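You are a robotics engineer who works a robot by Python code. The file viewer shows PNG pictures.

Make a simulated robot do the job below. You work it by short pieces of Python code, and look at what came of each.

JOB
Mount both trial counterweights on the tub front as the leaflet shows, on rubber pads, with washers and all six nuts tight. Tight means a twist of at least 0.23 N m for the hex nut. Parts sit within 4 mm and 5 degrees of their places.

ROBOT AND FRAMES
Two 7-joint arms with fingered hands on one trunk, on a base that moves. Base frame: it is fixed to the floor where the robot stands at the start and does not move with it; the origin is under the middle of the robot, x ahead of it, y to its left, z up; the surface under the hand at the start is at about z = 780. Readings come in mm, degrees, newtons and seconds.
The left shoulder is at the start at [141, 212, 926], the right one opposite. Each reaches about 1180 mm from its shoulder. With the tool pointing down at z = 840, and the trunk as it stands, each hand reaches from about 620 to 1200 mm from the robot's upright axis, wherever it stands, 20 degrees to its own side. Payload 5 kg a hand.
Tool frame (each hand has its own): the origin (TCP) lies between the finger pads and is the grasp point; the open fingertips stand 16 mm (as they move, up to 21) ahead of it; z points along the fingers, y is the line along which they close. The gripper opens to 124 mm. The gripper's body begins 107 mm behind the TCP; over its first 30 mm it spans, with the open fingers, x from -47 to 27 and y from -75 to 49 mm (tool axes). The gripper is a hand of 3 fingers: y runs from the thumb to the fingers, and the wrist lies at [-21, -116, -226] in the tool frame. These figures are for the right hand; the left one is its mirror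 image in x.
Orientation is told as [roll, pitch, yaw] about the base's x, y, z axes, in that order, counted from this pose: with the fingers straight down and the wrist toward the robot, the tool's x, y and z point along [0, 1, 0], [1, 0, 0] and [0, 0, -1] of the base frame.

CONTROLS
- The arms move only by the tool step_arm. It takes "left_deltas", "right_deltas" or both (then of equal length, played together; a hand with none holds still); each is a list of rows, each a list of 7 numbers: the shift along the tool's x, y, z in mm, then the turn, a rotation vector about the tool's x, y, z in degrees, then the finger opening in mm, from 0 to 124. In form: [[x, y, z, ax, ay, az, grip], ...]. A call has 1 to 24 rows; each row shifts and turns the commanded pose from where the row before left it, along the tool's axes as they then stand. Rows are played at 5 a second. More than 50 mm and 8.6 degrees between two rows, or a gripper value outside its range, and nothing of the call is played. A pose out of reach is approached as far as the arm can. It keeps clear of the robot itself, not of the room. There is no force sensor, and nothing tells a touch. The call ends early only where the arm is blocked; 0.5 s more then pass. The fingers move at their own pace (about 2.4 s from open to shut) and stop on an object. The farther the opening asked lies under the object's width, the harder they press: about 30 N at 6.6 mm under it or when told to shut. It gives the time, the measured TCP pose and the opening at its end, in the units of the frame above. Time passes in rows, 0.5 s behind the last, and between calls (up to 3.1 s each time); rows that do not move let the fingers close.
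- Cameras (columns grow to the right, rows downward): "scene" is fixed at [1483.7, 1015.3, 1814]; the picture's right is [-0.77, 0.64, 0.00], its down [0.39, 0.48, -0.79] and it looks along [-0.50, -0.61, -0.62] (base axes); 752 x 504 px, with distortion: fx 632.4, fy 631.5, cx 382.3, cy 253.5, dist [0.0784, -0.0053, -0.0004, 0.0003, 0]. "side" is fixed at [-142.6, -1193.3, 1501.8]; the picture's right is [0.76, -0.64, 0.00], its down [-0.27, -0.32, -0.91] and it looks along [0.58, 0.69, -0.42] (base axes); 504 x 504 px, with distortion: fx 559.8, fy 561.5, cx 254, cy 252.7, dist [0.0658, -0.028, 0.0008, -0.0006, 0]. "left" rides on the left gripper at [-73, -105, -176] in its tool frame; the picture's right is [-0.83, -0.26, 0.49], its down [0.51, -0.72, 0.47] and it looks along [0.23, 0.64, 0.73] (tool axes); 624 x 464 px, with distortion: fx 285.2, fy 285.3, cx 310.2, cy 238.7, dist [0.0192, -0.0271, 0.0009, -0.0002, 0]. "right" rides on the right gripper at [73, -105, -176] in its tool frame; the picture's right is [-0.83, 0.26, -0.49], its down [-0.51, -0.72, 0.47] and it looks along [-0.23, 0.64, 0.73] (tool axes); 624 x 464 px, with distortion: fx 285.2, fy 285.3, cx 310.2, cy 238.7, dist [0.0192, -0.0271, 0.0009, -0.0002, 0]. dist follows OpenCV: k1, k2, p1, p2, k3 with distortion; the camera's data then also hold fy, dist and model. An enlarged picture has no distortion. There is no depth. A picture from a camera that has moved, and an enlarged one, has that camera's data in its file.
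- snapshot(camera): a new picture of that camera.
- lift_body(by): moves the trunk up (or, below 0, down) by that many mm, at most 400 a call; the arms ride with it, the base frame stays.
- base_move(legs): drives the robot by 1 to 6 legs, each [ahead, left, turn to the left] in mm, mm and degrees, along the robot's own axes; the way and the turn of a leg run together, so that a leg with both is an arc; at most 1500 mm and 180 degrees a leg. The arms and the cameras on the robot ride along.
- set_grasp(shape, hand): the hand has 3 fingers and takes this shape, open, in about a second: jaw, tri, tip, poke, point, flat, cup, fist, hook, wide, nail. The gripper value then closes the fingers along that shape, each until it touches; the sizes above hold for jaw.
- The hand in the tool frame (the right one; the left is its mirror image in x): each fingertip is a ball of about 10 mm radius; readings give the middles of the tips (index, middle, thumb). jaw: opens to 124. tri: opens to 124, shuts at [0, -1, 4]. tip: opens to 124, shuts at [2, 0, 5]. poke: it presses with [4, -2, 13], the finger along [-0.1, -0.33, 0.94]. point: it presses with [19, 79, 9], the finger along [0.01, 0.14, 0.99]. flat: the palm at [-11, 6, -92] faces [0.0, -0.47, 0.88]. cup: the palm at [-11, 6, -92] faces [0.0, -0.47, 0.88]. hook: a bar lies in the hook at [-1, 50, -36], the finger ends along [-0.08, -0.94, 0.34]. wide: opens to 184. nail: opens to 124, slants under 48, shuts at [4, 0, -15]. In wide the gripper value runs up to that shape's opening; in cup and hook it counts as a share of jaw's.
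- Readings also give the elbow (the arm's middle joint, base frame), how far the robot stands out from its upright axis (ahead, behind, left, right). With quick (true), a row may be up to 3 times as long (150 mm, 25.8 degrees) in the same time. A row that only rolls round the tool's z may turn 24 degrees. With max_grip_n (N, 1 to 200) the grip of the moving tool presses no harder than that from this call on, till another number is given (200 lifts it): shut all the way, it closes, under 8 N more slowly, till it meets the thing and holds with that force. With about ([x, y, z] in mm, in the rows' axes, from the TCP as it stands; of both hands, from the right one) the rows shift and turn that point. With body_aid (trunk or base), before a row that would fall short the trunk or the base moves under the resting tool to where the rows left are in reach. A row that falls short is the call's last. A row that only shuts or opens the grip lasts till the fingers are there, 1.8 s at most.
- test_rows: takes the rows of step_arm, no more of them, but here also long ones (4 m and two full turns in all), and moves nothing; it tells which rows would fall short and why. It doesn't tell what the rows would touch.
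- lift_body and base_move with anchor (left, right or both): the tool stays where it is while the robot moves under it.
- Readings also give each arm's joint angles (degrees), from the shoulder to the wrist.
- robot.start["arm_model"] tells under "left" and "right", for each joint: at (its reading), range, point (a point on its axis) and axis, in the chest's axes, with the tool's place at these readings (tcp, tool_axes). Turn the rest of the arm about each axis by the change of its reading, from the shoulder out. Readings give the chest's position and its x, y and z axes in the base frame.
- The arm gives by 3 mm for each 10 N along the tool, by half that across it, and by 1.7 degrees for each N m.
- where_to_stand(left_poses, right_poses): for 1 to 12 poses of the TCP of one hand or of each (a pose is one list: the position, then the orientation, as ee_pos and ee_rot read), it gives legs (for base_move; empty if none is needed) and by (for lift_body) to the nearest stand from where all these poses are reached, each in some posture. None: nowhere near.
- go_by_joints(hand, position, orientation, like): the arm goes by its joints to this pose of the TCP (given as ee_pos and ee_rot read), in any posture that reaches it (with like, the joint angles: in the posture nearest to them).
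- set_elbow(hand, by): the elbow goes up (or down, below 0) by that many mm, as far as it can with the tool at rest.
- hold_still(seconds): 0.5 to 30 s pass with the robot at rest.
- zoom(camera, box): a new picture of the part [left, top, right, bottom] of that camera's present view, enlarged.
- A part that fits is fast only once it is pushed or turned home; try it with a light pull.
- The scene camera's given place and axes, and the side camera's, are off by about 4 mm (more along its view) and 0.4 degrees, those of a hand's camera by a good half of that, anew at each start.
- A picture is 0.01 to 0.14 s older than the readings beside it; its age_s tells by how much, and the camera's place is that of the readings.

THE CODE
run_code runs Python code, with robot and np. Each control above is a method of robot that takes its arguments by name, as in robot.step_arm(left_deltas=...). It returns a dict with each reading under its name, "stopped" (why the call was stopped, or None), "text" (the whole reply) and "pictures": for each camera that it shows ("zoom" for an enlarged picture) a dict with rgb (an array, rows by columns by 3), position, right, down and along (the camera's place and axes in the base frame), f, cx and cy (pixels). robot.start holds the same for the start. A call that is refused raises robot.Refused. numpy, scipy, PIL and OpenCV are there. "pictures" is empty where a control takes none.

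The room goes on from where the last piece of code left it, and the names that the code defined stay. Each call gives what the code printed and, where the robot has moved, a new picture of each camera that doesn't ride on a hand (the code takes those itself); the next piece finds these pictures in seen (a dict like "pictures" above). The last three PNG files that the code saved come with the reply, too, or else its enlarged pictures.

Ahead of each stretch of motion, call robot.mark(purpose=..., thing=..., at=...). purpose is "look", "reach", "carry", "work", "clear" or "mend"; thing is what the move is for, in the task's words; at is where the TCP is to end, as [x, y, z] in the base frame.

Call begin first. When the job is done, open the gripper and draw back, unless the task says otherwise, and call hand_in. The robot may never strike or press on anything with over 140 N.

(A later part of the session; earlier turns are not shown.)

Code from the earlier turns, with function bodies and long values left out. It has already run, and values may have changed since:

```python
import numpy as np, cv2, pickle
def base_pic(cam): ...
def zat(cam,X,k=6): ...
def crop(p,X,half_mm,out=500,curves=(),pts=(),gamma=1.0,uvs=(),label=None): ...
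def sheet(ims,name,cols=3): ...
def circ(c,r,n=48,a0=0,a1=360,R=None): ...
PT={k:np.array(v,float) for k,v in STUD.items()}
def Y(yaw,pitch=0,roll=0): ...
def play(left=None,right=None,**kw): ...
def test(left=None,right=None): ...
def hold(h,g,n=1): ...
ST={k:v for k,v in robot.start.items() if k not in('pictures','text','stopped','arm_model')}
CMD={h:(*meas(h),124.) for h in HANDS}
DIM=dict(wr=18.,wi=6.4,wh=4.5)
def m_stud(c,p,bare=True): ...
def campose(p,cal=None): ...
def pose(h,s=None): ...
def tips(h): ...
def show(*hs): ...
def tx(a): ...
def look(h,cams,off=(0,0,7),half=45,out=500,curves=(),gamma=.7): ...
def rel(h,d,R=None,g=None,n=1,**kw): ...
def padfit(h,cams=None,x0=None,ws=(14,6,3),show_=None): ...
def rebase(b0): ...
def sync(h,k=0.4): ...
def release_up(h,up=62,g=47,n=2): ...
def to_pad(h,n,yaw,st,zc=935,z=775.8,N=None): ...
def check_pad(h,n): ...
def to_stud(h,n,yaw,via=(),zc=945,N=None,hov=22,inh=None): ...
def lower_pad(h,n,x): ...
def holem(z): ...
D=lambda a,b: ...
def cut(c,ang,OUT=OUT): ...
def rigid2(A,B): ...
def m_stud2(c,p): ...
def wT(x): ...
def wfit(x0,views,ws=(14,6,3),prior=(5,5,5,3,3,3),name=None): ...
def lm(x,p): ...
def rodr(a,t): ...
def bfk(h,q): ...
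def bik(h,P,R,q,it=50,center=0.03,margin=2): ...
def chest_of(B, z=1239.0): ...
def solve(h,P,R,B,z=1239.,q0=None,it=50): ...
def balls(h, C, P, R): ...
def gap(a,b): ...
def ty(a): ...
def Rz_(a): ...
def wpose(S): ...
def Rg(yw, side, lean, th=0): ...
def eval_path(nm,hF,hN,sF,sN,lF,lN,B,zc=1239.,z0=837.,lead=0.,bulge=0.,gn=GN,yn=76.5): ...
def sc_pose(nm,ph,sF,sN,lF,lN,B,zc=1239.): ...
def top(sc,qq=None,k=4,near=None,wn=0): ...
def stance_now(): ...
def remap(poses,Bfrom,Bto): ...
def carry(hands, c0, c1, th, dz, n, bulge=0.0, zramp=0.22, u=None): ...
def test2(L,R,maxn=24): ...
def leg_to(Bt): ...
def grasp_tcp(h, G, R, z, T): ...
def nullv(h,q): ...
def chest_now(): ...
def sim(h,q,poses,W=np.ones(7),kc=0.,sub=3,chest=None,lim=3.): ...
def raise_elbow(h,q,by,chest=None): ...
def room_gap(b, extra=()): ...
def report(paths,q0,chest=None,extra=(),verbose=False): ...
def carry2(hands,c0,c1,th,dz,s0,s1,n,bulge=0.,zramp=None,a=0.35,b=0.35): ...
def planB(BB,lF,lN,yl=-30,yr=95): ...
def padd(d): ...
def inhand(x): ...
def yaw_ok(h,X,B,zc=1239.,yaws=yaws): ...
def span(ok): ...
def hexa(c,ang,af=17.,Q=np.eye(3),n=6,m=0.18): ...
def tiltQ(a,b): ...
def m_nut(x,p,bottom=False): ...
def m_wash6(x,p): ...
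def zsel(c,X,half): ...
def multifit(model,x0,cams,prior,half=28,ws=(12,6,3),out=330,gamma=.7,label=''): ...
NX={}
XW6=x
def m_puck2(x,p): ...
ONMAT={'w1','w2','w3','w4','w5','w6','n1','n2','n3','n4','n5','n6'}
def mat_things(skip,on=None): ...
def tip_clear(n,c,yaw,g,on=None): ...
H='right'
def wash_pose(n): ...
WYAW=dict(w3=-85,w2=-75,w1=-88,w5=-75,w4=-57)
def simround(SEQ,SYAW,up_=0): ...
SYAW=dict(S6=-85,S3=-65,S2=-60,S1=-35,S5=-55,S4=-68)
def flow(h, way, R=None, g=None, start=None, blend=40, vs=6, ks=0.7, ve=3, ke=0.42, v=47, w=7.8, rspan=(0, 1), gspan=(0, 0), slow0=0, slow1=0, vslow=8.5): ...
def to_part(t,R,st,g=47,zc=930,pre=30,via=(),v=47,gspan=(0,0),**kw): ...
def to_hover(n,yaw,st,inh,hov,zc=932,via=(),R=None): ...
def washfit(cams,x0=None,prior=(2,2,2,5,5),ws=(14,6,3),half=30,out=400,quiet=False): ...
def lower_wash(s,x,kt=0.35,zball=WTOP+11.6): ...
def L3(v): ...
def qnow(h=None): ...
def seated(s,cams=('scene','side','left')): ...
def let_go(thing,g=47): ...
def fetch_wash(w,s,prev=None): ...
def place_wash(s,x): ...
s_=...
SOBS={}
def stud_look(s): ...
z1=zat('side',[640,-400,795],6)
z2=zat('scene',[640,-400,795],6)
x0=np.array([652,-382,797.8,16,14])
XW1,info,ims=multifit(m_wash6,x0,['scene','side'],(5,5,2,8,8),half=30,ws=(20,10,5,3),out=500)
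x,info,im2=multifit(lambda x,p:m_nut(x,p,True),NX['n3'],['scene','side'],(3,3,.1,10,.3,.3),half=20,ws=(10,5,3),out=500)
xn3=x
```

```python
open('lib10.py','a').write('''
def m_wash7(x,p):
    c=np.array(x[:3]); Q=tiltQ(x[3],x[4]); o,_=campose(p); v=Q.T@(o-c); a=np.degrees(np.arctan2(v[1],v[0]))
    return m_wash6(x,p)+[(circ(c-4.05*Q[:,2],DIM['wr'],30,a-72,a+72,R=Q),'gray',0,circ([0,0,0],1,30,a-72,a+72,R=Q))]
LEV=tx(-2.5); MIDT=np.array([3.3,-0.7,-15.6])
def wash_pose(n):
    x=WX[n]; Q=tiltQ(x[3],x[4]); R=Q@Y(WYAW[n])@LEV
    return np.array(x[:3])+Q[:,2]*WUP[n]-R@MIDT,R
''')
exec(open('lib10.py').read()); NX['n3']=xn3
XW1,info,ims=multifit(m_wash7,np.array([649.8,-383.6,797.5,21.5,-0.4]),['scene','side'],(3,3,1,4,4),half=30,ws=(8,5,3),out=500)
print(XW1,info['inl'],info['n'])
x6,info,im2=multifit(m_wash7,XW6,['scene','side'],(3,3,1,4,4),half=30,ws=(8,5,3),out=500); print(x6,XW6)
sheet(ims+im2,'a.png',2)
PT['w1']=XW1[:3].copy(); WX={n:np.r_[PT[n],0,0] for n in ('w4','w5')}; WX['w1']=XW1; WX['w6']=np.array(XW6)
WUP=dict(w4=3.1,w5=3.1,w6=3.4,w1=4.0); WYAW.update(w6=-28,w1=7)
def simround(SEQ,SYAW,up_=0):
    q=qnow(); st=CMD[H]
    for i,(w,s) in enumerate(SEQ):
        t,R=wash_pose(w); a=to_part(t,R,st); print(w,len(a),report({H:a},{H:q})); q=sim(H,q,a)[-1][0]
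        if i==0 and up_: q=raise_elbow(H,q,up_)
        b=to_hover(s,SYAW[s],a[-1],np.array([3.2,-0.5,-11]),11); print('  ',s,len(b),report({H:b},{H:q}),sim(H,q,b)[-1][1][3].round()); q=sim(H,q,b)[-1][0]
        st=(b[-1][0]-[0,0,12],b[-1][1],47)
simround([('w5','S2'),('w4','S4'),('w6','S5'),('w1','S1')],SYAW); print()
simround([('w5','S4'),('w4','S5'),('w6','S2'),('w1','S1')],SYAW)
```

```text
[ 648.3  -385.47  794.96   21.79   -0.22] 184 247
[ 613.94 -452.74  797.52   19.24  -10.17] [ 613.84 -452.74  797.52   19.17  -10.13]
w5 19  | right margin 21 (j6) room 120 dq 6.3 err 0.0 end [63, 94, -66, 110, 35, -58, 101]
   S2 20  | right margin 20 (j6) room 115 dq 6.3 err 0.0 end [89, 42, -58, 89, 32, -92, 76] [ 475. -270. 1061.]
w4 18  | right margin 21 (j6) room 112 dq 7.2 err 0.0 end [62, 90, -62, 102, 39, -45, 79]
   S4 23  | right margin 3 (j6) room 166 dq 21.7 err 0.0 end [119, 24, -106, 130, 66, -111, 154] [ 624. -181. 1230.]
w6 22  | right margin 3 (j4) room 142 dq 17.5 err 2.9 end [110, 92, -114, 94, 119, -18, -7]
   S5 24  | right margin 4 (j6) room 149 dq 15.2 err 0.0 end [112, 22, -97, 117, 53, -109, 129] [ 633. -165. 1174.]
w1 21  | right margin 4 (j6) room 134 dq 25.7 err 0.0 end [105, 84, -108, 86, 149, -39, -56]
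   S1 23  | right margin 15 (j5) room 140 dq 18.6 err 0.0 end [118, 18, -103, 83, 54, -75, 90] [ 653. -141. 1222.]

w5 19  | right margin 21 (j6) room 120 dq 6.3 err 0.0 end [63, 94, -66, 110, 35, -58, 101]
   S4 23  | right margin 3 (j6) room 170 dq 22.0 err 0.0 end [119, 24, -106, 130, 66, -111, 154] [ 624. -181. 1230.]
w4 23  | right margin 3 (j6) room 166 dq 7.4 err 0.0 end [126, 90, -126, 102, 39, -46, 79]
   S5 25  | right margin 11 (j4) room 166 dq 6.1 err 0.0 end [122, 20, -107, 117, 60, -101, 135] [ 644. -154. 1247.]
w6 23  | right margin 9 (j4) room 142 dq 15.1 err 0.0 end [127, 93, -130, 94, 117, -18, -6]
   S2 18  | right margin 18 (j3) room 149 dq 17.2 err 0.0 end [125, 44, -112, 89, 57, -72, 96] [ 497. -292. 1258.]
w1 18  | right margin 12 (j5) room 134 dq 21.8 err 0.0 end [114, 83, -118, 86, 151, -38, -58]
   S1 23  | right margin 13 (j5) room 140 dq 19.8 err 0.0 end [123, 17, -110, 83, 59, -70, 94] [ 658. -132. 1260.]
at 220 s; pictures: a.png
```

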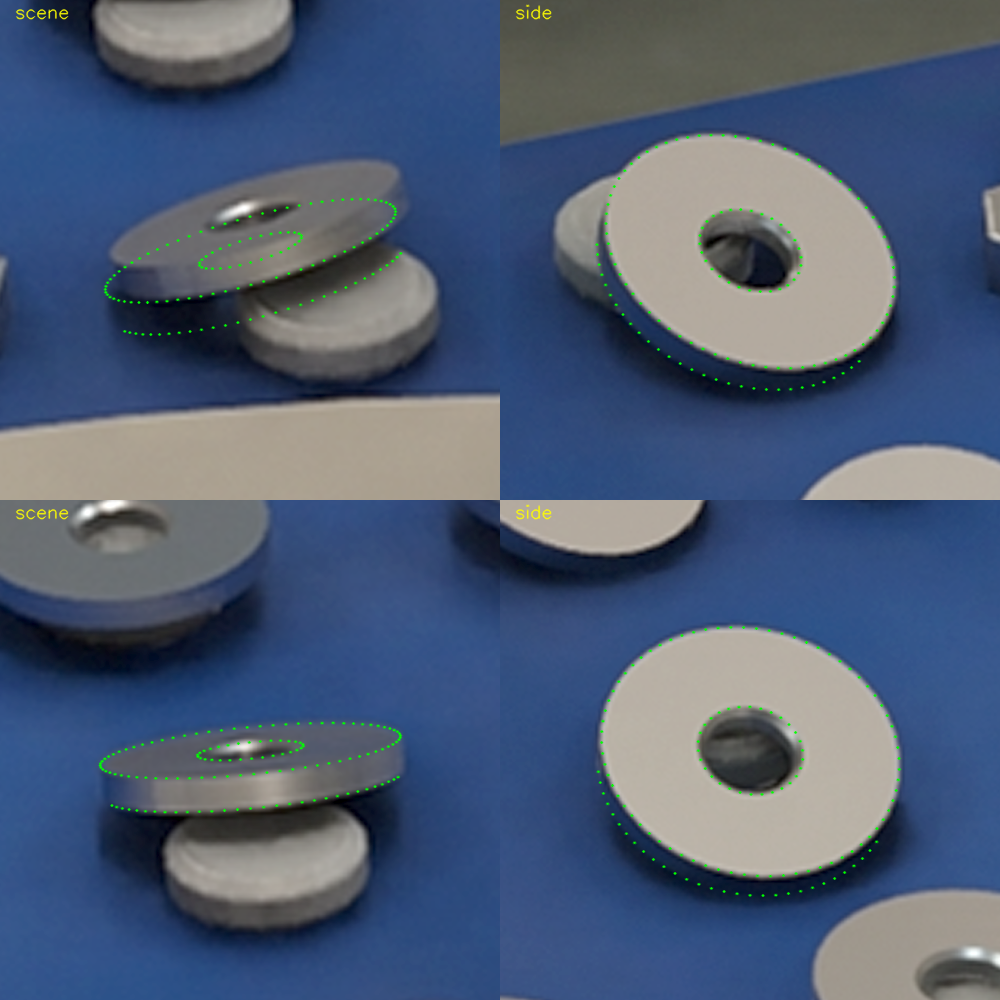

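```python
XW1,info,ims=multifit(m_wash7,np.array([645.4,-388.4,797.5,21.6,-0.4]),['scene','side'],(3,3,1,4,4),half=30,ws=(6,4,3),out=500)
print(XW1,info['inl'],info['n']); sheet(ims,'a.png',2); PT['w1']=XW1[:3].copy(); WX['w1']=XW1
for y in (0,7,12,18): print(y,tip_clear('w1',PT['w1']+[0,-1.4,0],y,46))
print(tip_clear('w6',PT['w6'],-28,46))
```

```text
[ 645.34 -388.51  797.58   21.79    0.32] 232 264
0 (-5.4, 'n3')
7 (-1.4, 'n3')
12 (1.5, 'n3')
18 (4.9, 'n3')
(5.1, 'sw3')
at 220 s; pictures: a.png
```

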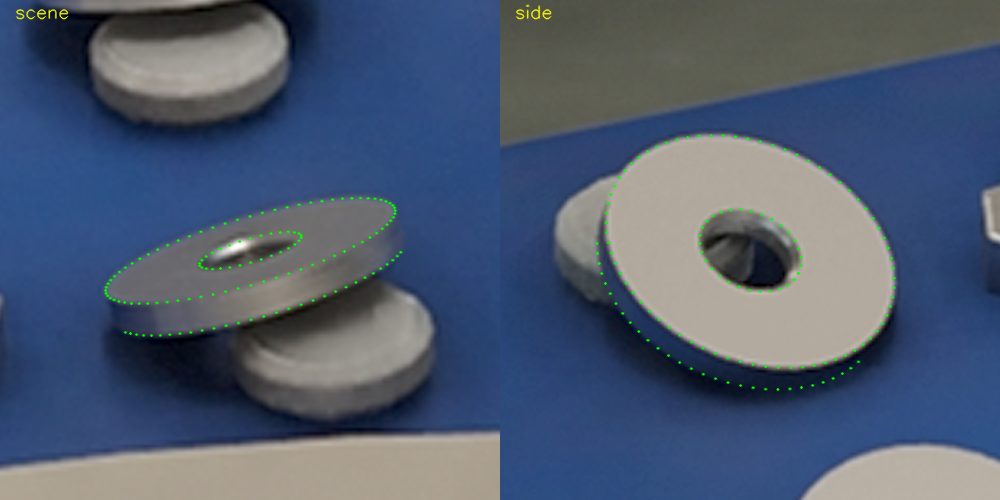

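```python
WYAW['w1']=9
open('lib10.py','a').write('''
def grab_wash(w,prev=None,purpose='reach',g=46.5):
    t,R=wash_pose(w); a=to_part(t,R,CMD[H],g=g); print('go',len(a),report({H:a},{H:qnow()})); tt=test(right=a)
    if 'every row' not in tt: print(tt); return False,[]
    robot.mark(purpose=purpose,thing='washer',at=L3(t)); r=play(right=a); show(H)
    if r.get('stopped'): return False,[]
    ims=seated(prev) if prev else []
    x,inh,im=washfit([H],x0=WX[w],prior=(2,2,0.1,0.3,0.3)); ims+=im
    if np.hypot(inh[0]-3.3,inh[1]+0.7)>2.0: print('OFF'); return False,ims
    play(right=hold(H,0,3),max_grip_n=5); show(H)
    x,inh,im=washfit([H,'scene','side'],x0=x); ims+=im; INW[0]=inh
    if not 15<ST[H+'_grip_width']<38: print('BAD GRIP'); return False,ims
    return True,ims
INW=[None]
def carry_wash(w,s,inh=(3.3,-0.9,-11.5),hov=11):
    sync(H,0.4); inh=np.array(inh,float)
    b=to_hover(s,SYAW[s],CMD[H],inh,hov,R=Y(SYAW[s])@LEV); print('carry',len(b),report({H:b},{H:qnow()})); tt=test(right=b)
    if 'every row' not in tt: print(tt); return None,[]
    robot.mark(purpose='carry',thing='washer',at=L3(b[-1][0]-[0,0,16])); r=play(right=b); show(H); ONMAT.discard(w)
    P,Rm=pose(H); x,inh,im=washfit([H,'scene','side','left'],x0=np.r_[P+Rm@inh,0,0],prior=(2,2,3,6,6),ws=(20,12,6,3)); print('to stud',PT[s]-x[:3])
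    return x,im
''')
exec(open('lib10.py').read())
sync(H,0.4); ok,ims=grab_wash('w5'); sheet(ims+look(H,['side','scene'],off=(3,0,-15),half=45,out=400),'a.png',3)
```

```text
go 19  | right margin 21 (j6) room 119 dq 6.3 err 0.0 end [63, 94, -66, 110, 35, -58, 101]
right p [ 538.4 -487.3  786.5] rpy [ -0.   -2.5 -75. ] dp [-0.35 -0.24 -0.47] dr [-0.02  0.03 -0.01] g 46.8 tips [[3.6, 32.4, -15.2], [-12.4, -3.8, -56.2], [2.8, -33.7, -16.5]] q [61, 94, -64, 110, 35, -58, 101] elb [108.0, -340.0, 1236.0]
stop 81 t 224.5 chest [301.4, 324.2, 1235.5] base [247.1, 342.0, -18.9]
washer [ 541.76 -484.89  799.38    0.01    0.04] in tool [  3.86  -0.92 -12.98] 100 107
right p [ 539.1 -487.3  788.1] rpy [  0.   -2.7 -75. ] dp [ 0.34 -0.27  1.2 ] dr [-0.15 -0.06  0.01] g 26.5 tips [[5.3, 21.6, -15.0], [-12.8, -4.7, -67.0], [3.5, -25.1, -16.6]] q [61, 94, -64, 110, 35, -58, 101] elb [108.0, -342.0, 1235.0]
stop 82 t 226.6 chest [301.3, 324.6, 1235.6] base [247.1, 342.0, -18.9]
washer [ 542.48 -485.17  799.29   -0.05   -0.2 ] in tool [  3.83  -0.7  -11.21] 185 240
at 227 s; pictures: scene, side, a.png
```

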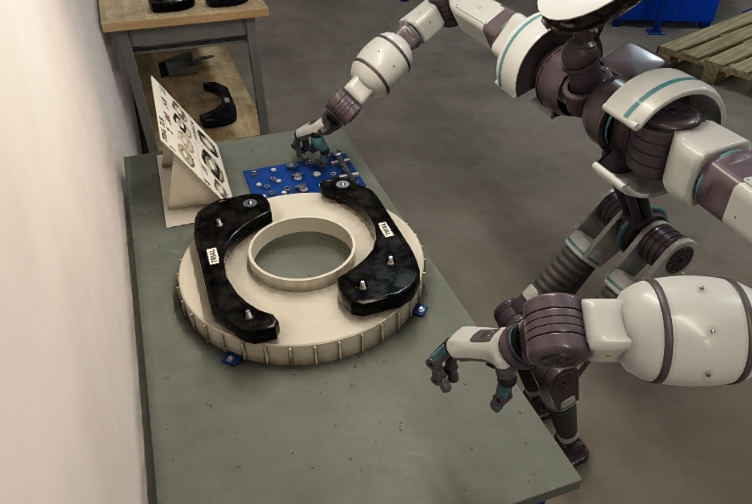

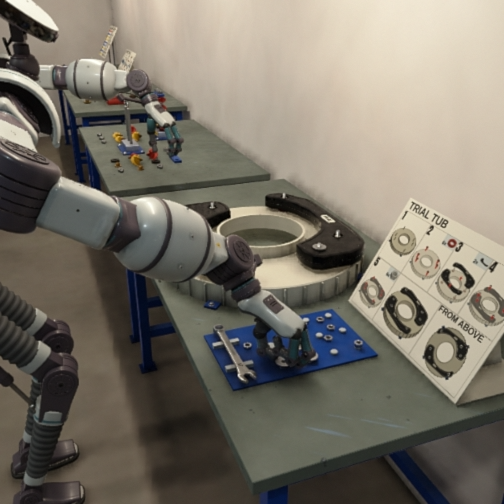

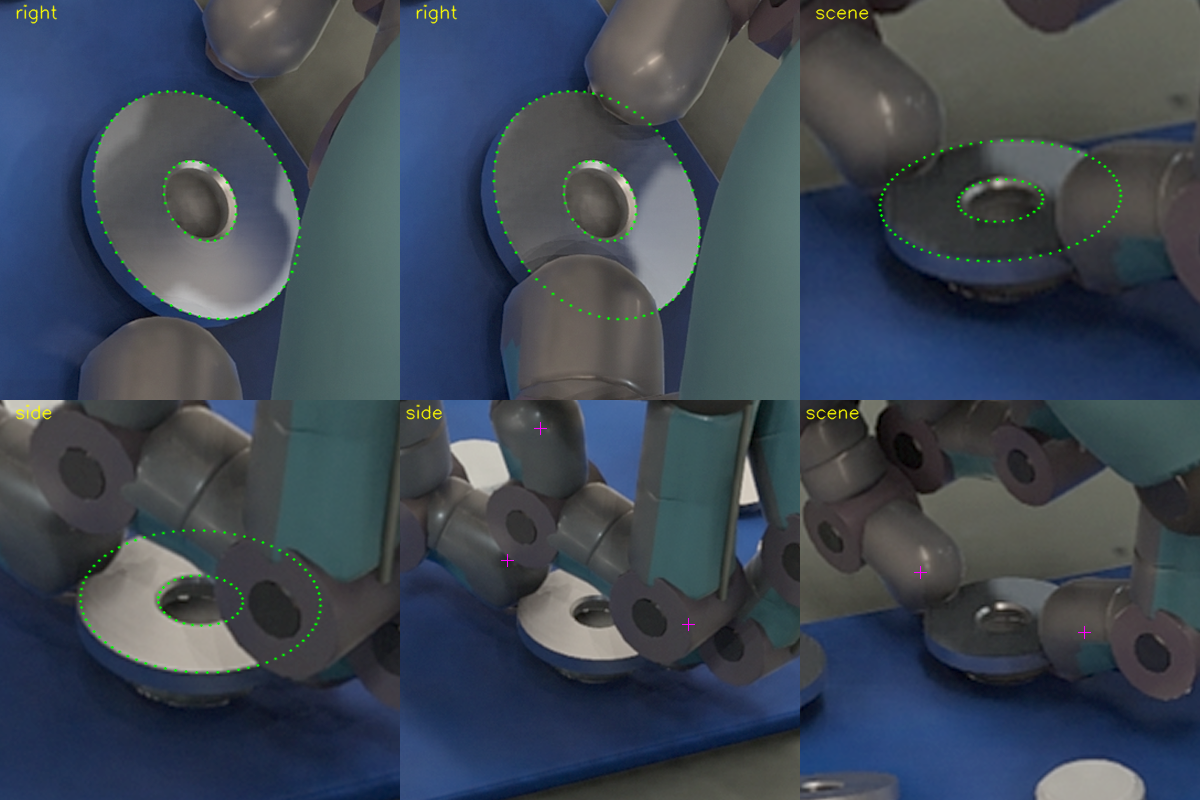

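```python
robot.mark(purpose='carry',thing='washer',at=L3(PT['S4']-[0,0,17]))
play(right=rel(H,[0,0,16],n=3,v=8,a=0.4,b=0.2)); show(H)
P,Rm=pose(H); x,inh,im=washfit([H,'scene','side'],x0=np.r_[P+Rm@np.array([3.8,-0.7,-10]),0,0],prior=(2,2,3,6,6),ws=(20,12,6,3),out=500); sheet(im,'a.png')
```

```text
right p [ 538.8 -488.2  803.1] rpy [ -0.   -2.6 -75. ] dp [ 0.04 -1.09  0.18] dr [-0.12 -0.01 -0.02] g 26.2 tips [[4.0, 22.4, -14.4], [-12.5, -3.6, -69.4], [3.5, -25.1, -16.6]] q [61, 95, -63, 111, 37, -59, 100] elb [100.0, -339.0, 1239.0]
stop 83 t 227.6 chest [301.3, 324.5, 1235.6] base [247.1, 342.0, -18.9]
washer [ 542.41 -486.13  813.88    1.76    0.96] in tool [  4.02  -0.55 -10.82] 163 216
at 228 s; pictures: scene, side, a.png
```

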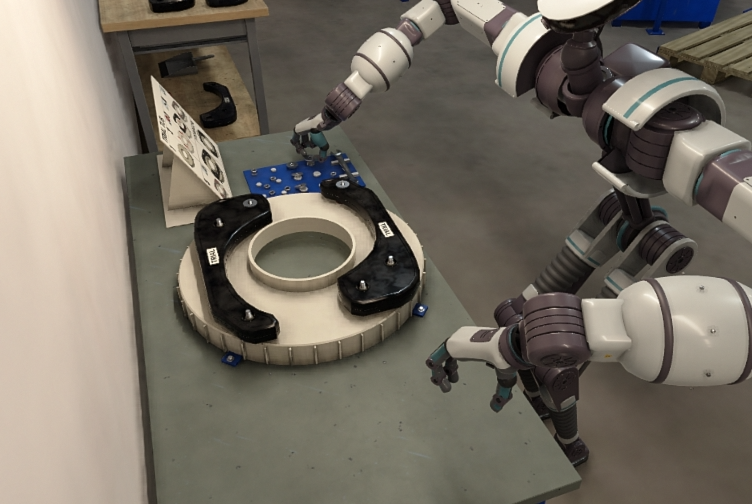

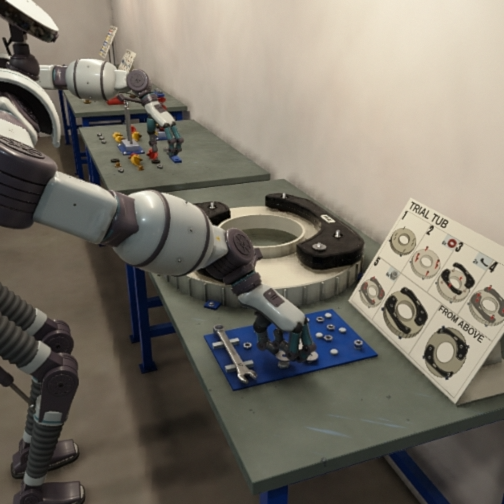

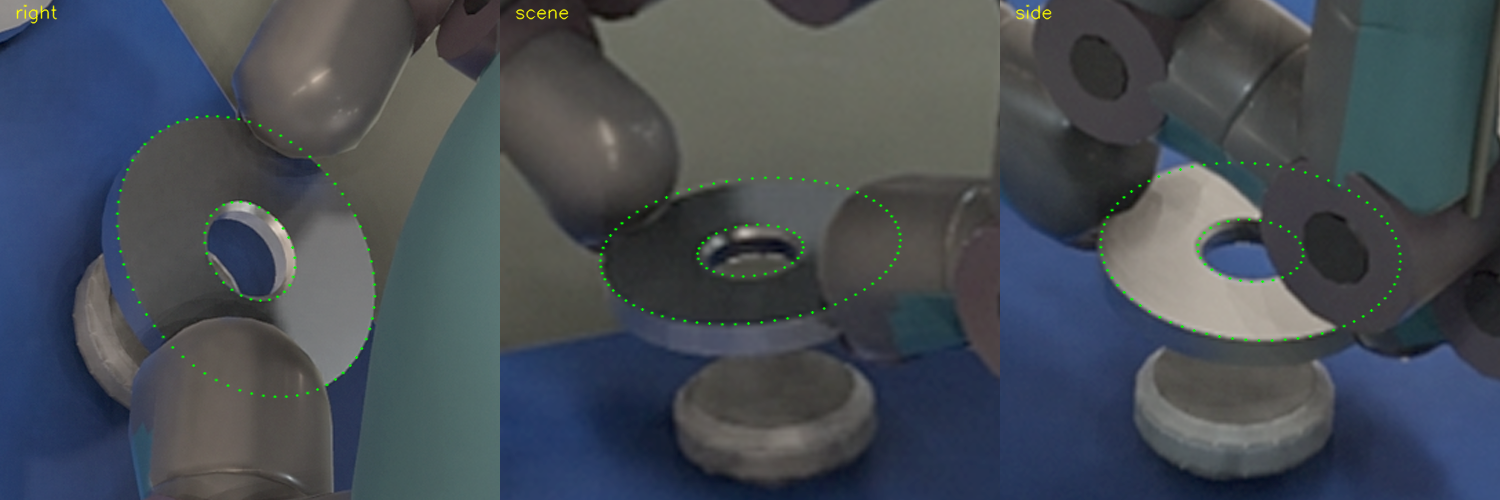

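```python
s_=open('lib10.py').read().replace("def to_hover(n,yaw,st,inh,hov,zc=932,via=(),R=None):","def to_hover(n,yaw,st,inh,hov,zc=932,via=(),R=None,vs=5,slow0=16):").replace("rspan=(0.22,0.88),vs=5,slow0=16","rspan=(0.2,0.88),vs=vs,slow0=slow0").replace("def carry_wash(w,s,inh=(3.3,-0.9,-11.5),hov=11):","def carry_wash(w,s,inh=(3.8,-0.6,-10.8),hov=11,**kw):").replace("R=Y(SYAW[s])@LEV)","R=Y(SYAW[s])@LEV,**kw)")
open('lib10.py','w').write(s_); exec(s_)
x,ims=carry_wash('w5','S4',vs=10,slow0=0)
if ims: sheet(ims,'a.png',4)
```

```text
carry 21  | right margin 2 (j6) room 167 dq 21.3 err 2.9 end [121, 22, -108, 130, 66, -112, 156]
right p [741.4 146.2 902.3] rpy [ -0.1  -2.3 -68.1] dp [ 0.67 -0.27 -0.47] dr [ 0.15  0.12 -0.08] g 26.1 tips [[4.9, 22.2, -13.6], [-12.5, -3.6, -69.4], [3.5, -25.1, -16.6]] q [129, 19, -116, 130, 70, -103, 160] elb [638.0, -149.0, 1301.0]
stop 84 t 232.7 chest [300.2, 324.3, 1236.8] base [247.1, 342.0, -18.9]
washer [745.07 148.93 912.97   3.27  -0.19] in tool [  4.45  -0.75 -10.72] 221 313
to stud [ -1.25  -0.08 -10.44]
at 233 s; pictures: scene, side, a.png
```

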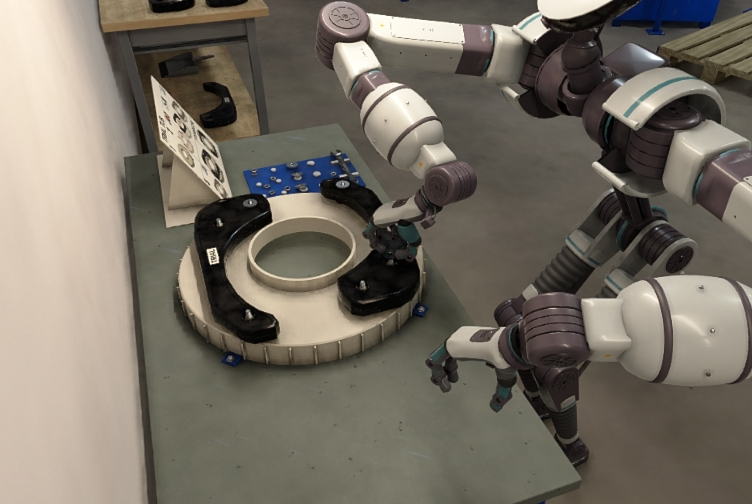

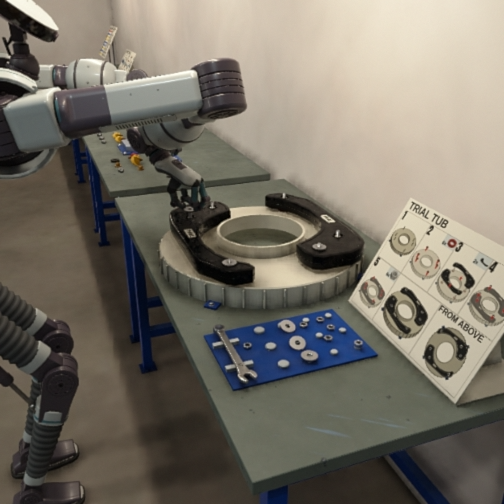

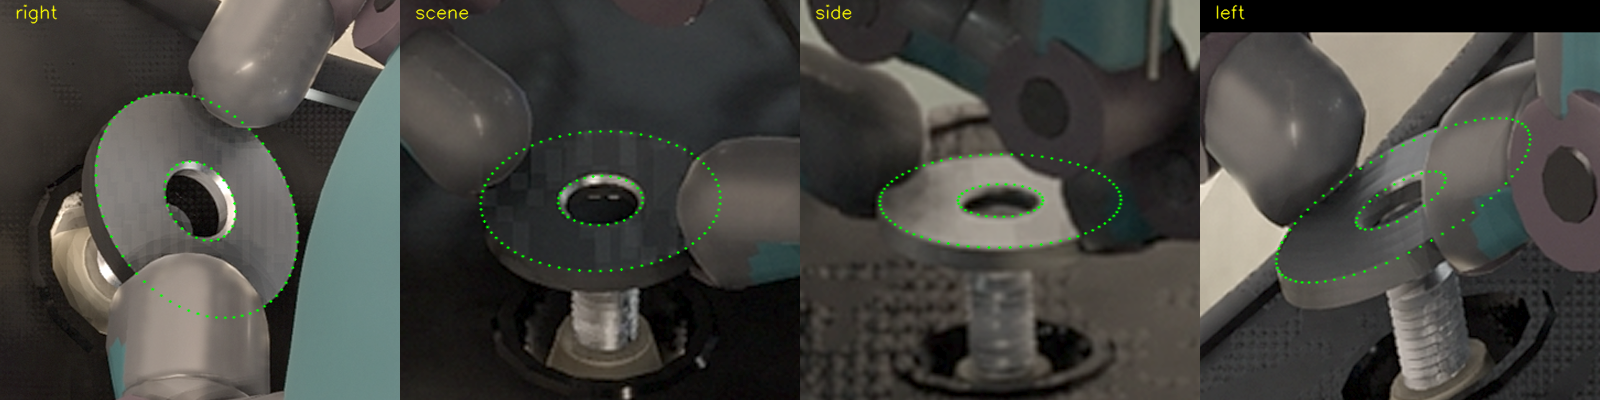

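```python
ok,ims=place_wash('S4',x)
if ok:
    ims+=stud_look('S4'); sheet(ims,'b.png',4)
    LEV=tx(-1.2); sync(H,0.4); ok,ims=grab_wash('w4','S4'); 
    if ims: sheet(ims,'a.png',4)
else: sheet(ims,'b.png',4)
```

```text
right p [740.6 145.6 886.3] rpy [ -0.5  -3.6 -68.1] dp [ 1.17 -0.43  0.58] dr [-0.07 -0.04 -0.09] g 26.3 tips [[4.9, 22.2, -13.6], [-12.5, -3.6, -69.4], [3.5, -25.1, -16.6]] q [128, 18, -117, 129, 69, -104, 160] elb [647.0, -143.0, 1291.0]
stop 85 t 233.8 chest [300.1, 324.5, 1236.8] base [247.1, 342.0, -18.9]
washer [744.35 148.34 896.39   1.6    0.11] in tool [  4.4   -0.47 -10.15] 233 345
to stud [-0.53  0.51  6.14]
stud S4 hand [ 0.5  -0.25 -0.  ] 30 43 fixed [-0.09 -0.49  0.24] 100 121
go 23  | right margin 3 (j3) room 158 dq 8.9 err 0.0 end [145, 90, -144, 102, 42, -46, 77]
right p [ 596.1 -507.4  785.3] rpy [  0.2  -1.1 -57.1] dp [ 0.14  0.07 -1.63] dr [ 0.24 -0.11 -0.11] g 47.4 tips [[4.3, 33.6, -13.9], [-12.8, -4.7, -56.7], [3.1, -35.3, -16.2]] q [124, 90, -124, 102, 42, -45, 78] elb [126.0, -344.0, 1214.0]
stop 87 t 240.3 chest [300.7, 324.1, 1238.4] base [247.2, 342.0, -18.9]
seated S4 [743.52 148.15 893.07  -0.14  -0.04] off [-0.3  -0.71] 202 226
washer [ 598.01 -504.55  799.36    0.08    0.05] in tool [  3.17  -1.07 -14.11] 96 98
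right p [ 595.9 -506.9  786.5] rpy [  0.2  -1.1 -57.1] dp [-0.07  0.48 -0.41] dr [ 0.2  -0.11 -0.05] g 27.8 tips [[4.2, 22.7, -14.3], [-12.8, -4.5, -66.5], [3.9, -26.2, -16.7]] q [124, 90, -124, 102, 42, -46, 77] elb [126.0, -344.0, 1214.0]
stop 88 t 242.2 chest [300.3, 324.5, 1238.4] base [247.1, 342.0, -18.9]
washer [ 598.1  -504.67  799.25   -0.06    0.09] in tool [  3.12  -0.47 -12.77] 202 246
at 242 s; pictures: scene, side, b.png, a.png
```

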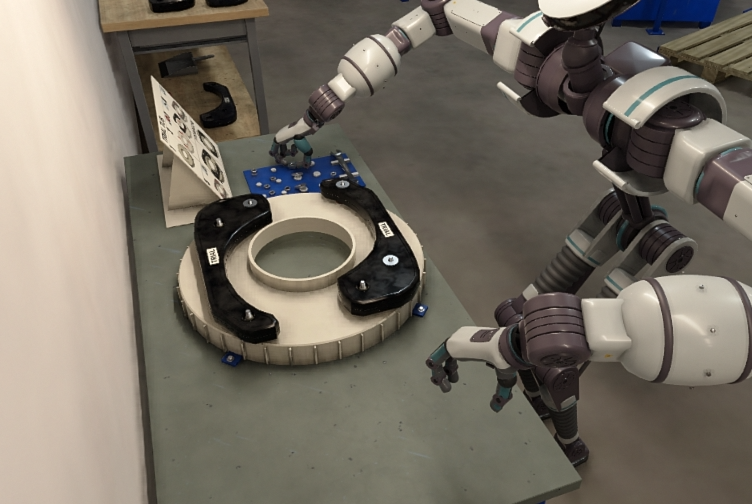

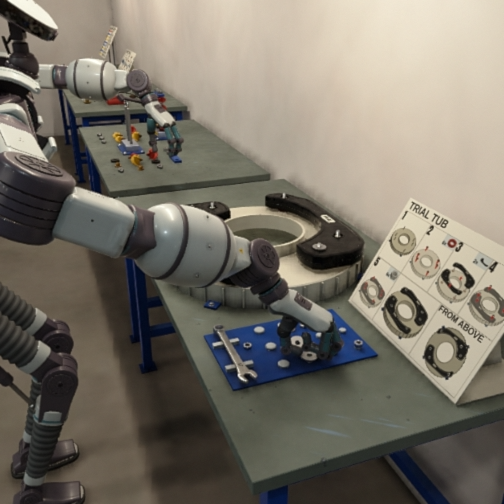

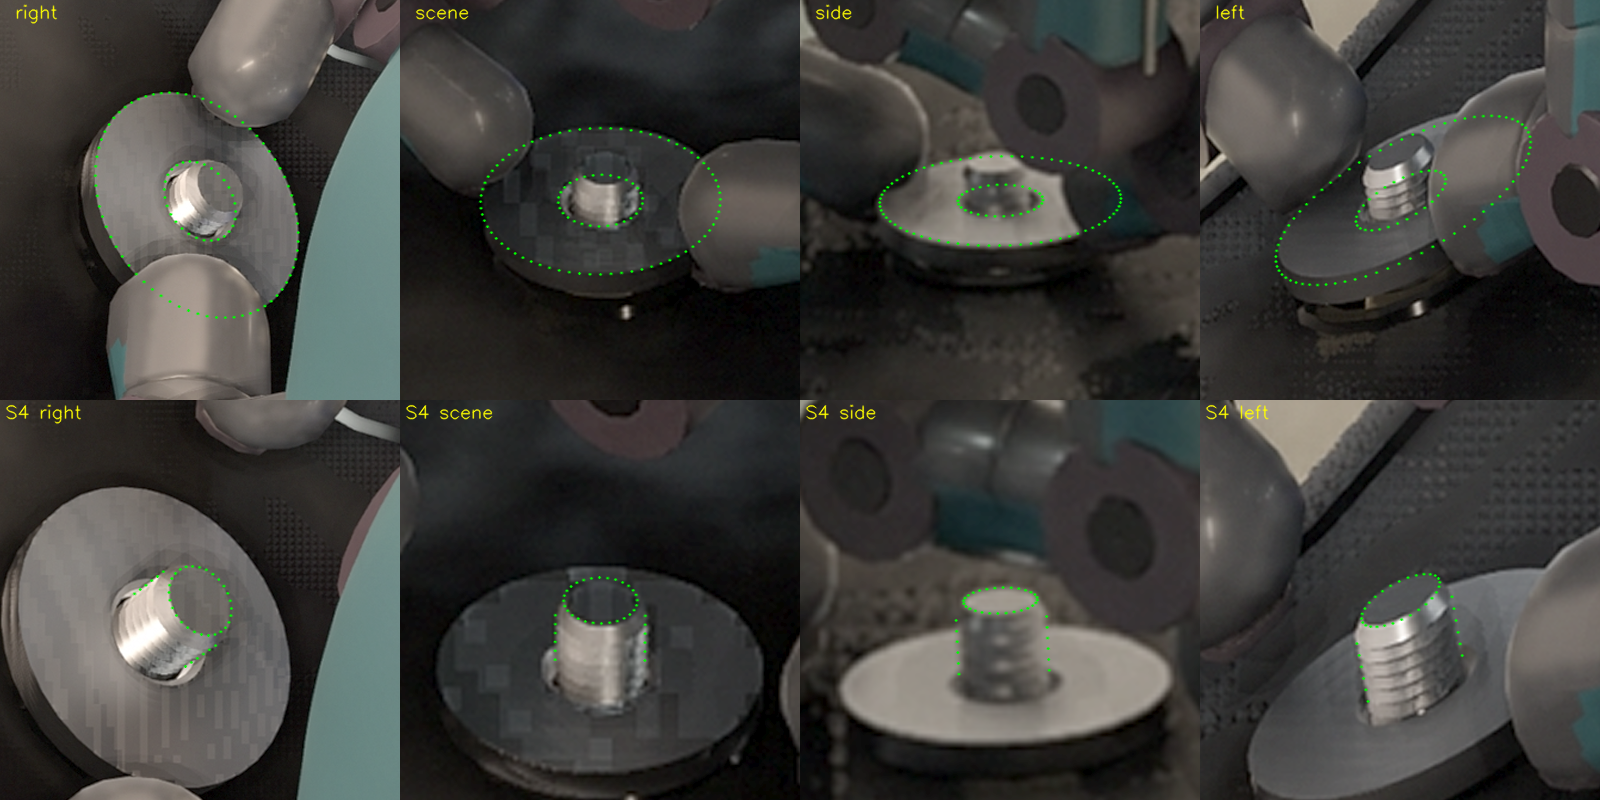

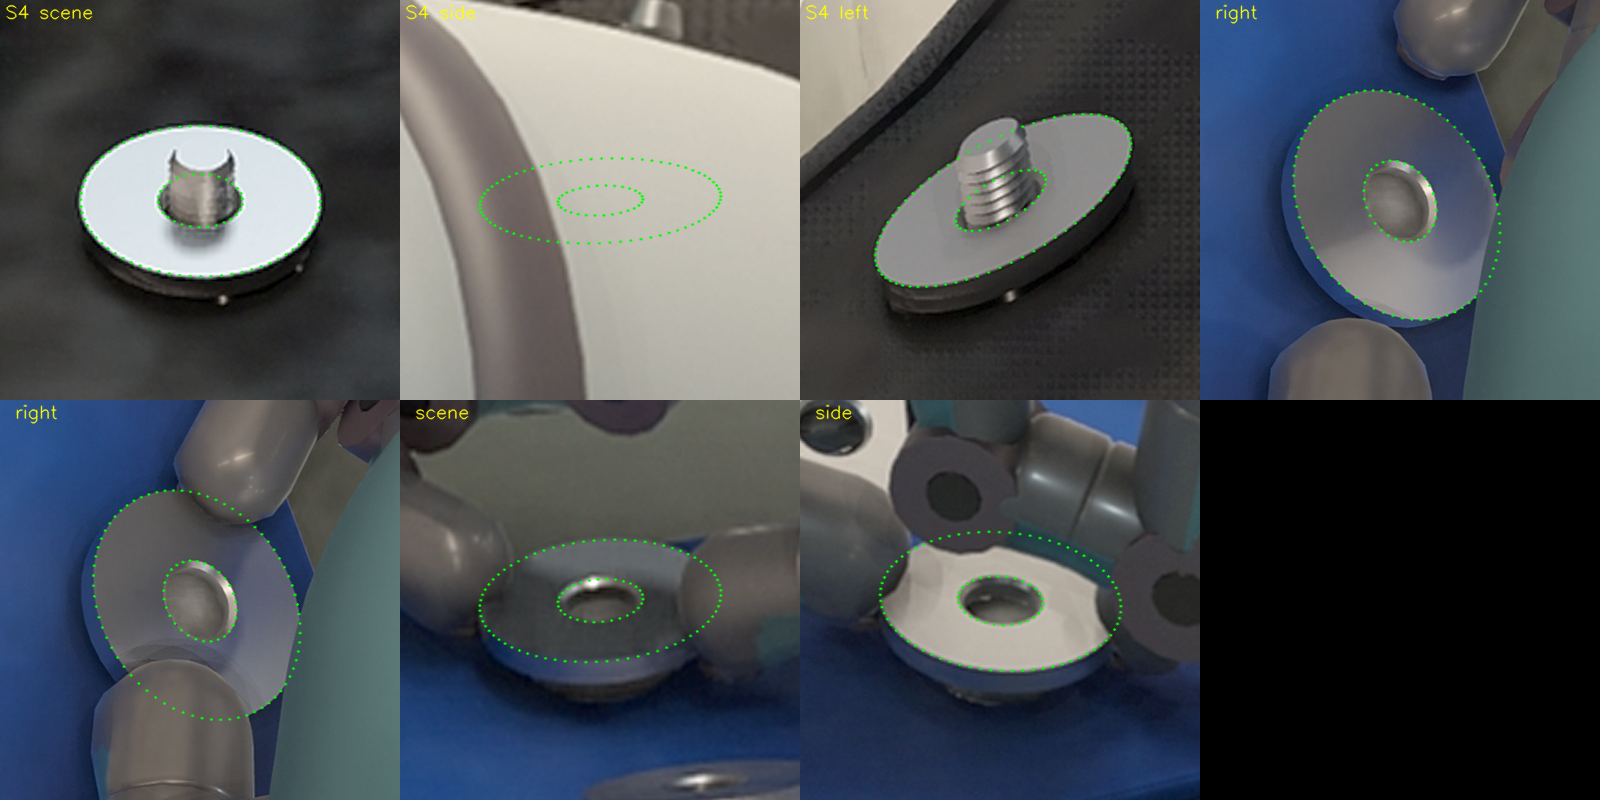

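```python
x,ims=carry_wash('w4','S5',inh=(3.6,-0.6,-11.2))
if ims: sheet(ims,'a.png',4)
```

```text
carry 25  | right margin 11 (j6) room 164 dq 6.2 err 0.0 end [120, 20, -106, 118, 58, -103, 135]
right p [845.2 173.3 900.9] rpy [  0.1  -1.3 -55. ] dp [-0.08  0.13 -1.44] dr [-0.01 -0.09  0.  ] g 24.0 tips [[4.8, 21.4, -13.5], [-12.7, -3.0, -69.9], [4.3, -24.8, -16.2]] q [123, 19, -108, 118, 59, -101, 136] elb [647.0, -147.0, 1255.0]
stop 90 t 248.2 chest [300.7, 324.0, 1238.0] base [247.2, 342.0, -18.9]
washer [848.06 177.66 910.91  -7.59   5.05] in tool [  4.85  -1.7  -10.03] 204 334
to stud [-0.31 -1.74 -8.37]
at 248 s; pictures: scene, side, a.png
```

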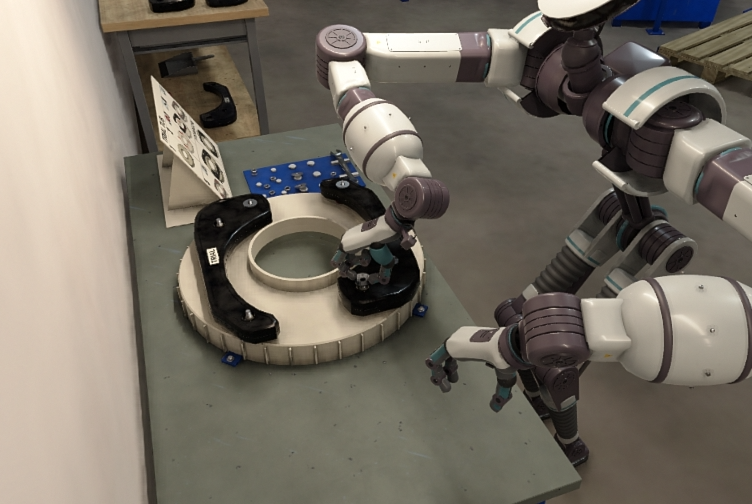

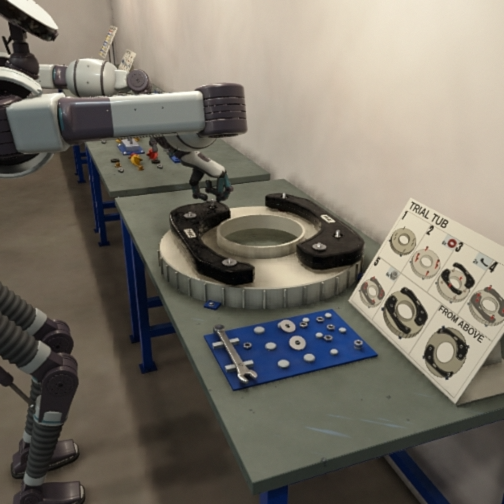

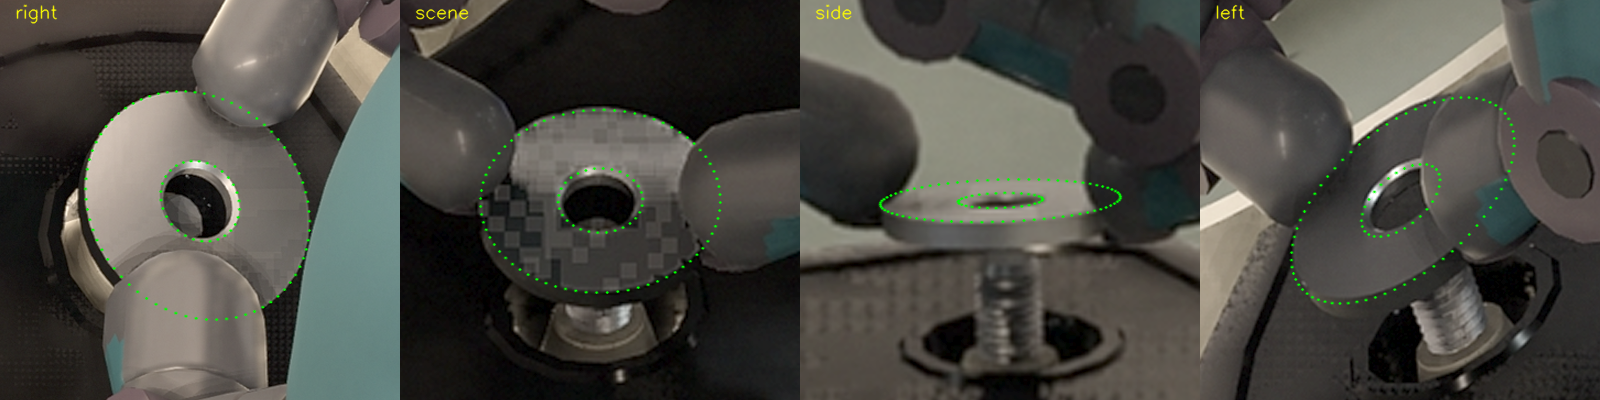

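```python
s_=open('lib10.py').read().replace("def place_wash(s,x):","def place_wash(s,x,kt=0.35):").replace("b=lower_wash(s,x);","b=lower_wash(s,x,kt);").replace("x[3]*.65,x[4]*.65]); print","x[3]*(1-kt),x[4]*(1-kt)]); print").replace("for f in (0.72,0.42,0.16,0.)]","for f in (0.86,0.6,0.34,0.12,0.)]")
open('lib10.py','w').write(s_); exec(s_); LEV=tx(-1.2)
ok,ims=place_wash('S5',x,0.65)
if ok: ims+=stud_look('S5')
sheet(ims,'b.png',4)
```

```text
right p [845.6 172.4 887.6] rpy [  5.3   1.  -55. ] dp [ 0.07  0.1  -0.41] dr [-0.12  0.2   0.02] g 24.0 tips [[4.8, 21.4, -13.5], [-12.7, -3.0, -69.9], [4.3, -24.8, -16.2]] q [120, 22, -109, 120, 55, -97, 139] elb [631.0, -167.0, 1242.0]
stop 91 t 249.3 chest [300.8, 325.6, 1242.4] base [247.1, 341.9, -18.9]
washer [848.04 175.97 898.14  -2.42  -0.56] in tool [  4.98  -1.7  -10.15] 183 337
to stud [-0.29 -0.04  4.4 ]
stud S5 hand [ 0.87  0.35 -0.  ] 33 43 fixed [-0.15 -0.17  0.19] 97 122
at 251 s; pictures: scene, side, b.png
```

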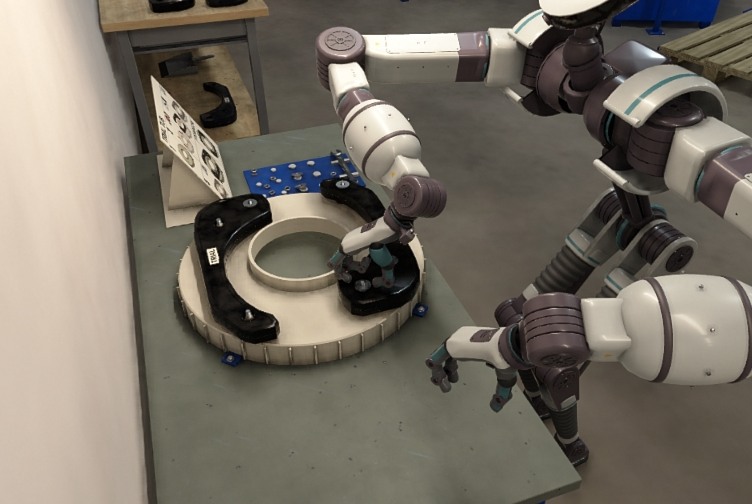

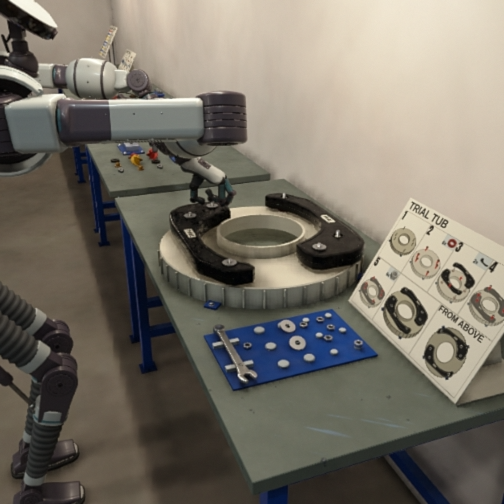

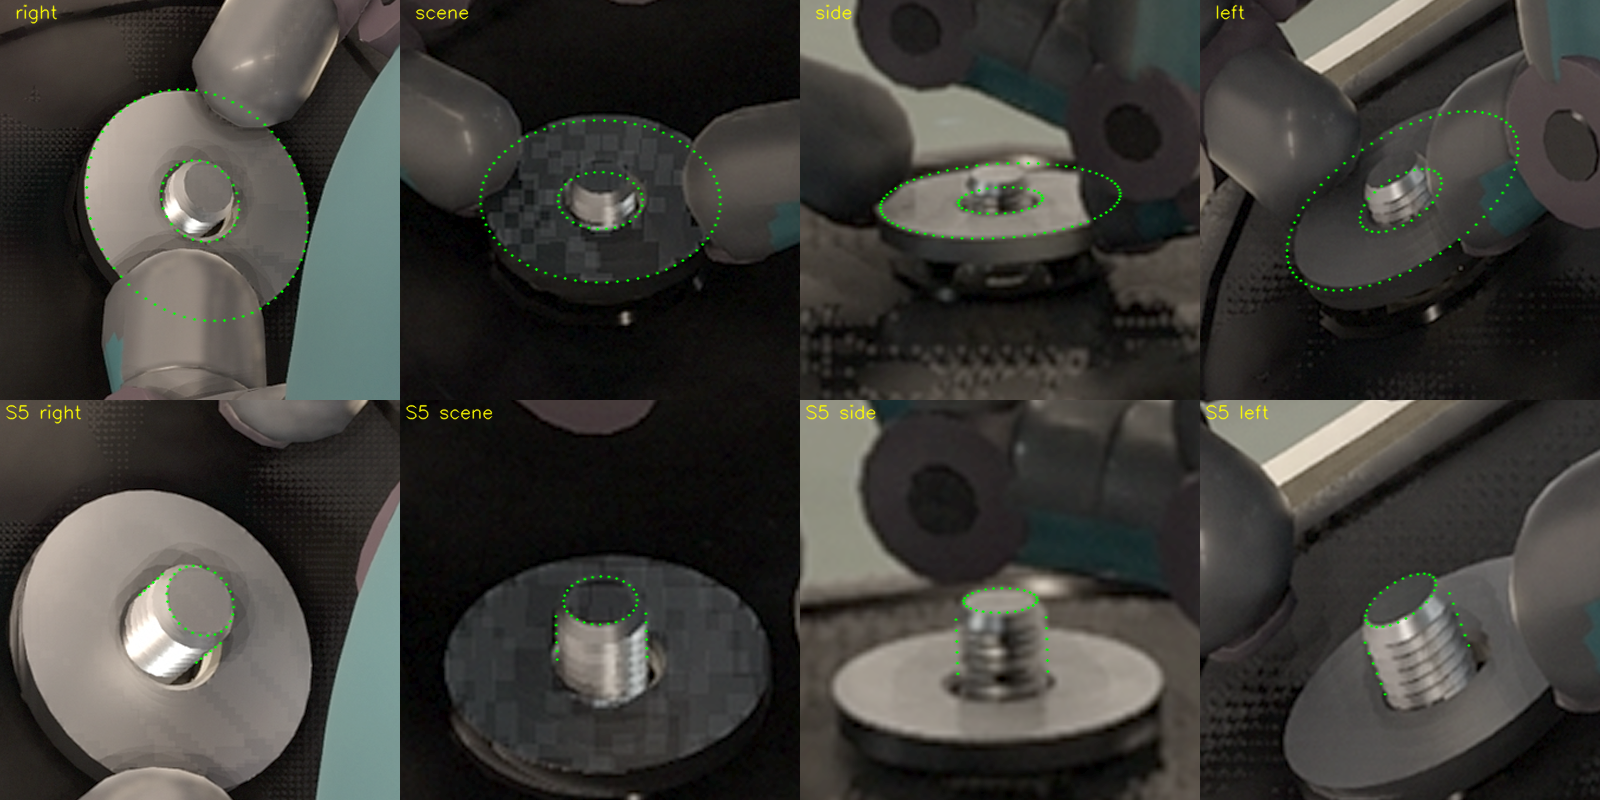

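```python
MIDT=np.array([4.1,-0.9,-15.4]); sync(H,0.4); WUP['w6']=3.2
ok,ims=grab_wash('w6','S5')
if ims: sheet(ims,'a.png',4)
```

```text
go 23  | right margin 9 (j4) room 145 dq 14.8 err 0.0 end [127, 92, -131, 92, 119, -20, -7]
right p [ 615.3 -452.7  784.8] rpy [ 21.8  -0.9 -28.5] dp [0.03 0.03 0.08] dr [ 0.2   0.03 -0.09] g 47.2 tips [[3.5, 33.2, -15.0], [-12.7, -4.1, -56.5], [2.5, -33.5, -17.3]] q [122, 92, -124, 93, 118, -20, -6] elb [111.0, -343.0, 1208.0]
stop 93 t 255.8 chest [299.9, 324.1, 1238.6] base [247.1, 342.0, -18.9]
seated S5 [846.26 175.05 893.51   0.08  -0.22] off [-1.49 -0.87] 215 307
washer [ 614.17 -452.88  797.52   19.16   -9.98] in tool [  4.08  -0.65 -12.11] 90 102
right p [ 614.9 -452.5  785.1] rpy [ 21.8  -1.  -28.5] dp [-0.37  0.16  0.37] dr [ 0.15 -0.03 -0.08] g 27.2 tips [[4.9, 21.7, -15.3], [-13.0, -4.0, -66.3], [3.7, -26.4, -15.1]] q [122, 92, -124, 93, 118, -20, -6] elb [111.0, -343.0, 1208.0]
stop 94 t 257.8 chest [299.7, 324.2, 1238.6] base [247.1, 342.0, -18.9]
washer [ 615.75 -453.51  794.27   16.35   -9.82] in tool [ 3.02  1.41 -8.68] 131 242
at 258 s; pictures: scene, side, a.png
```

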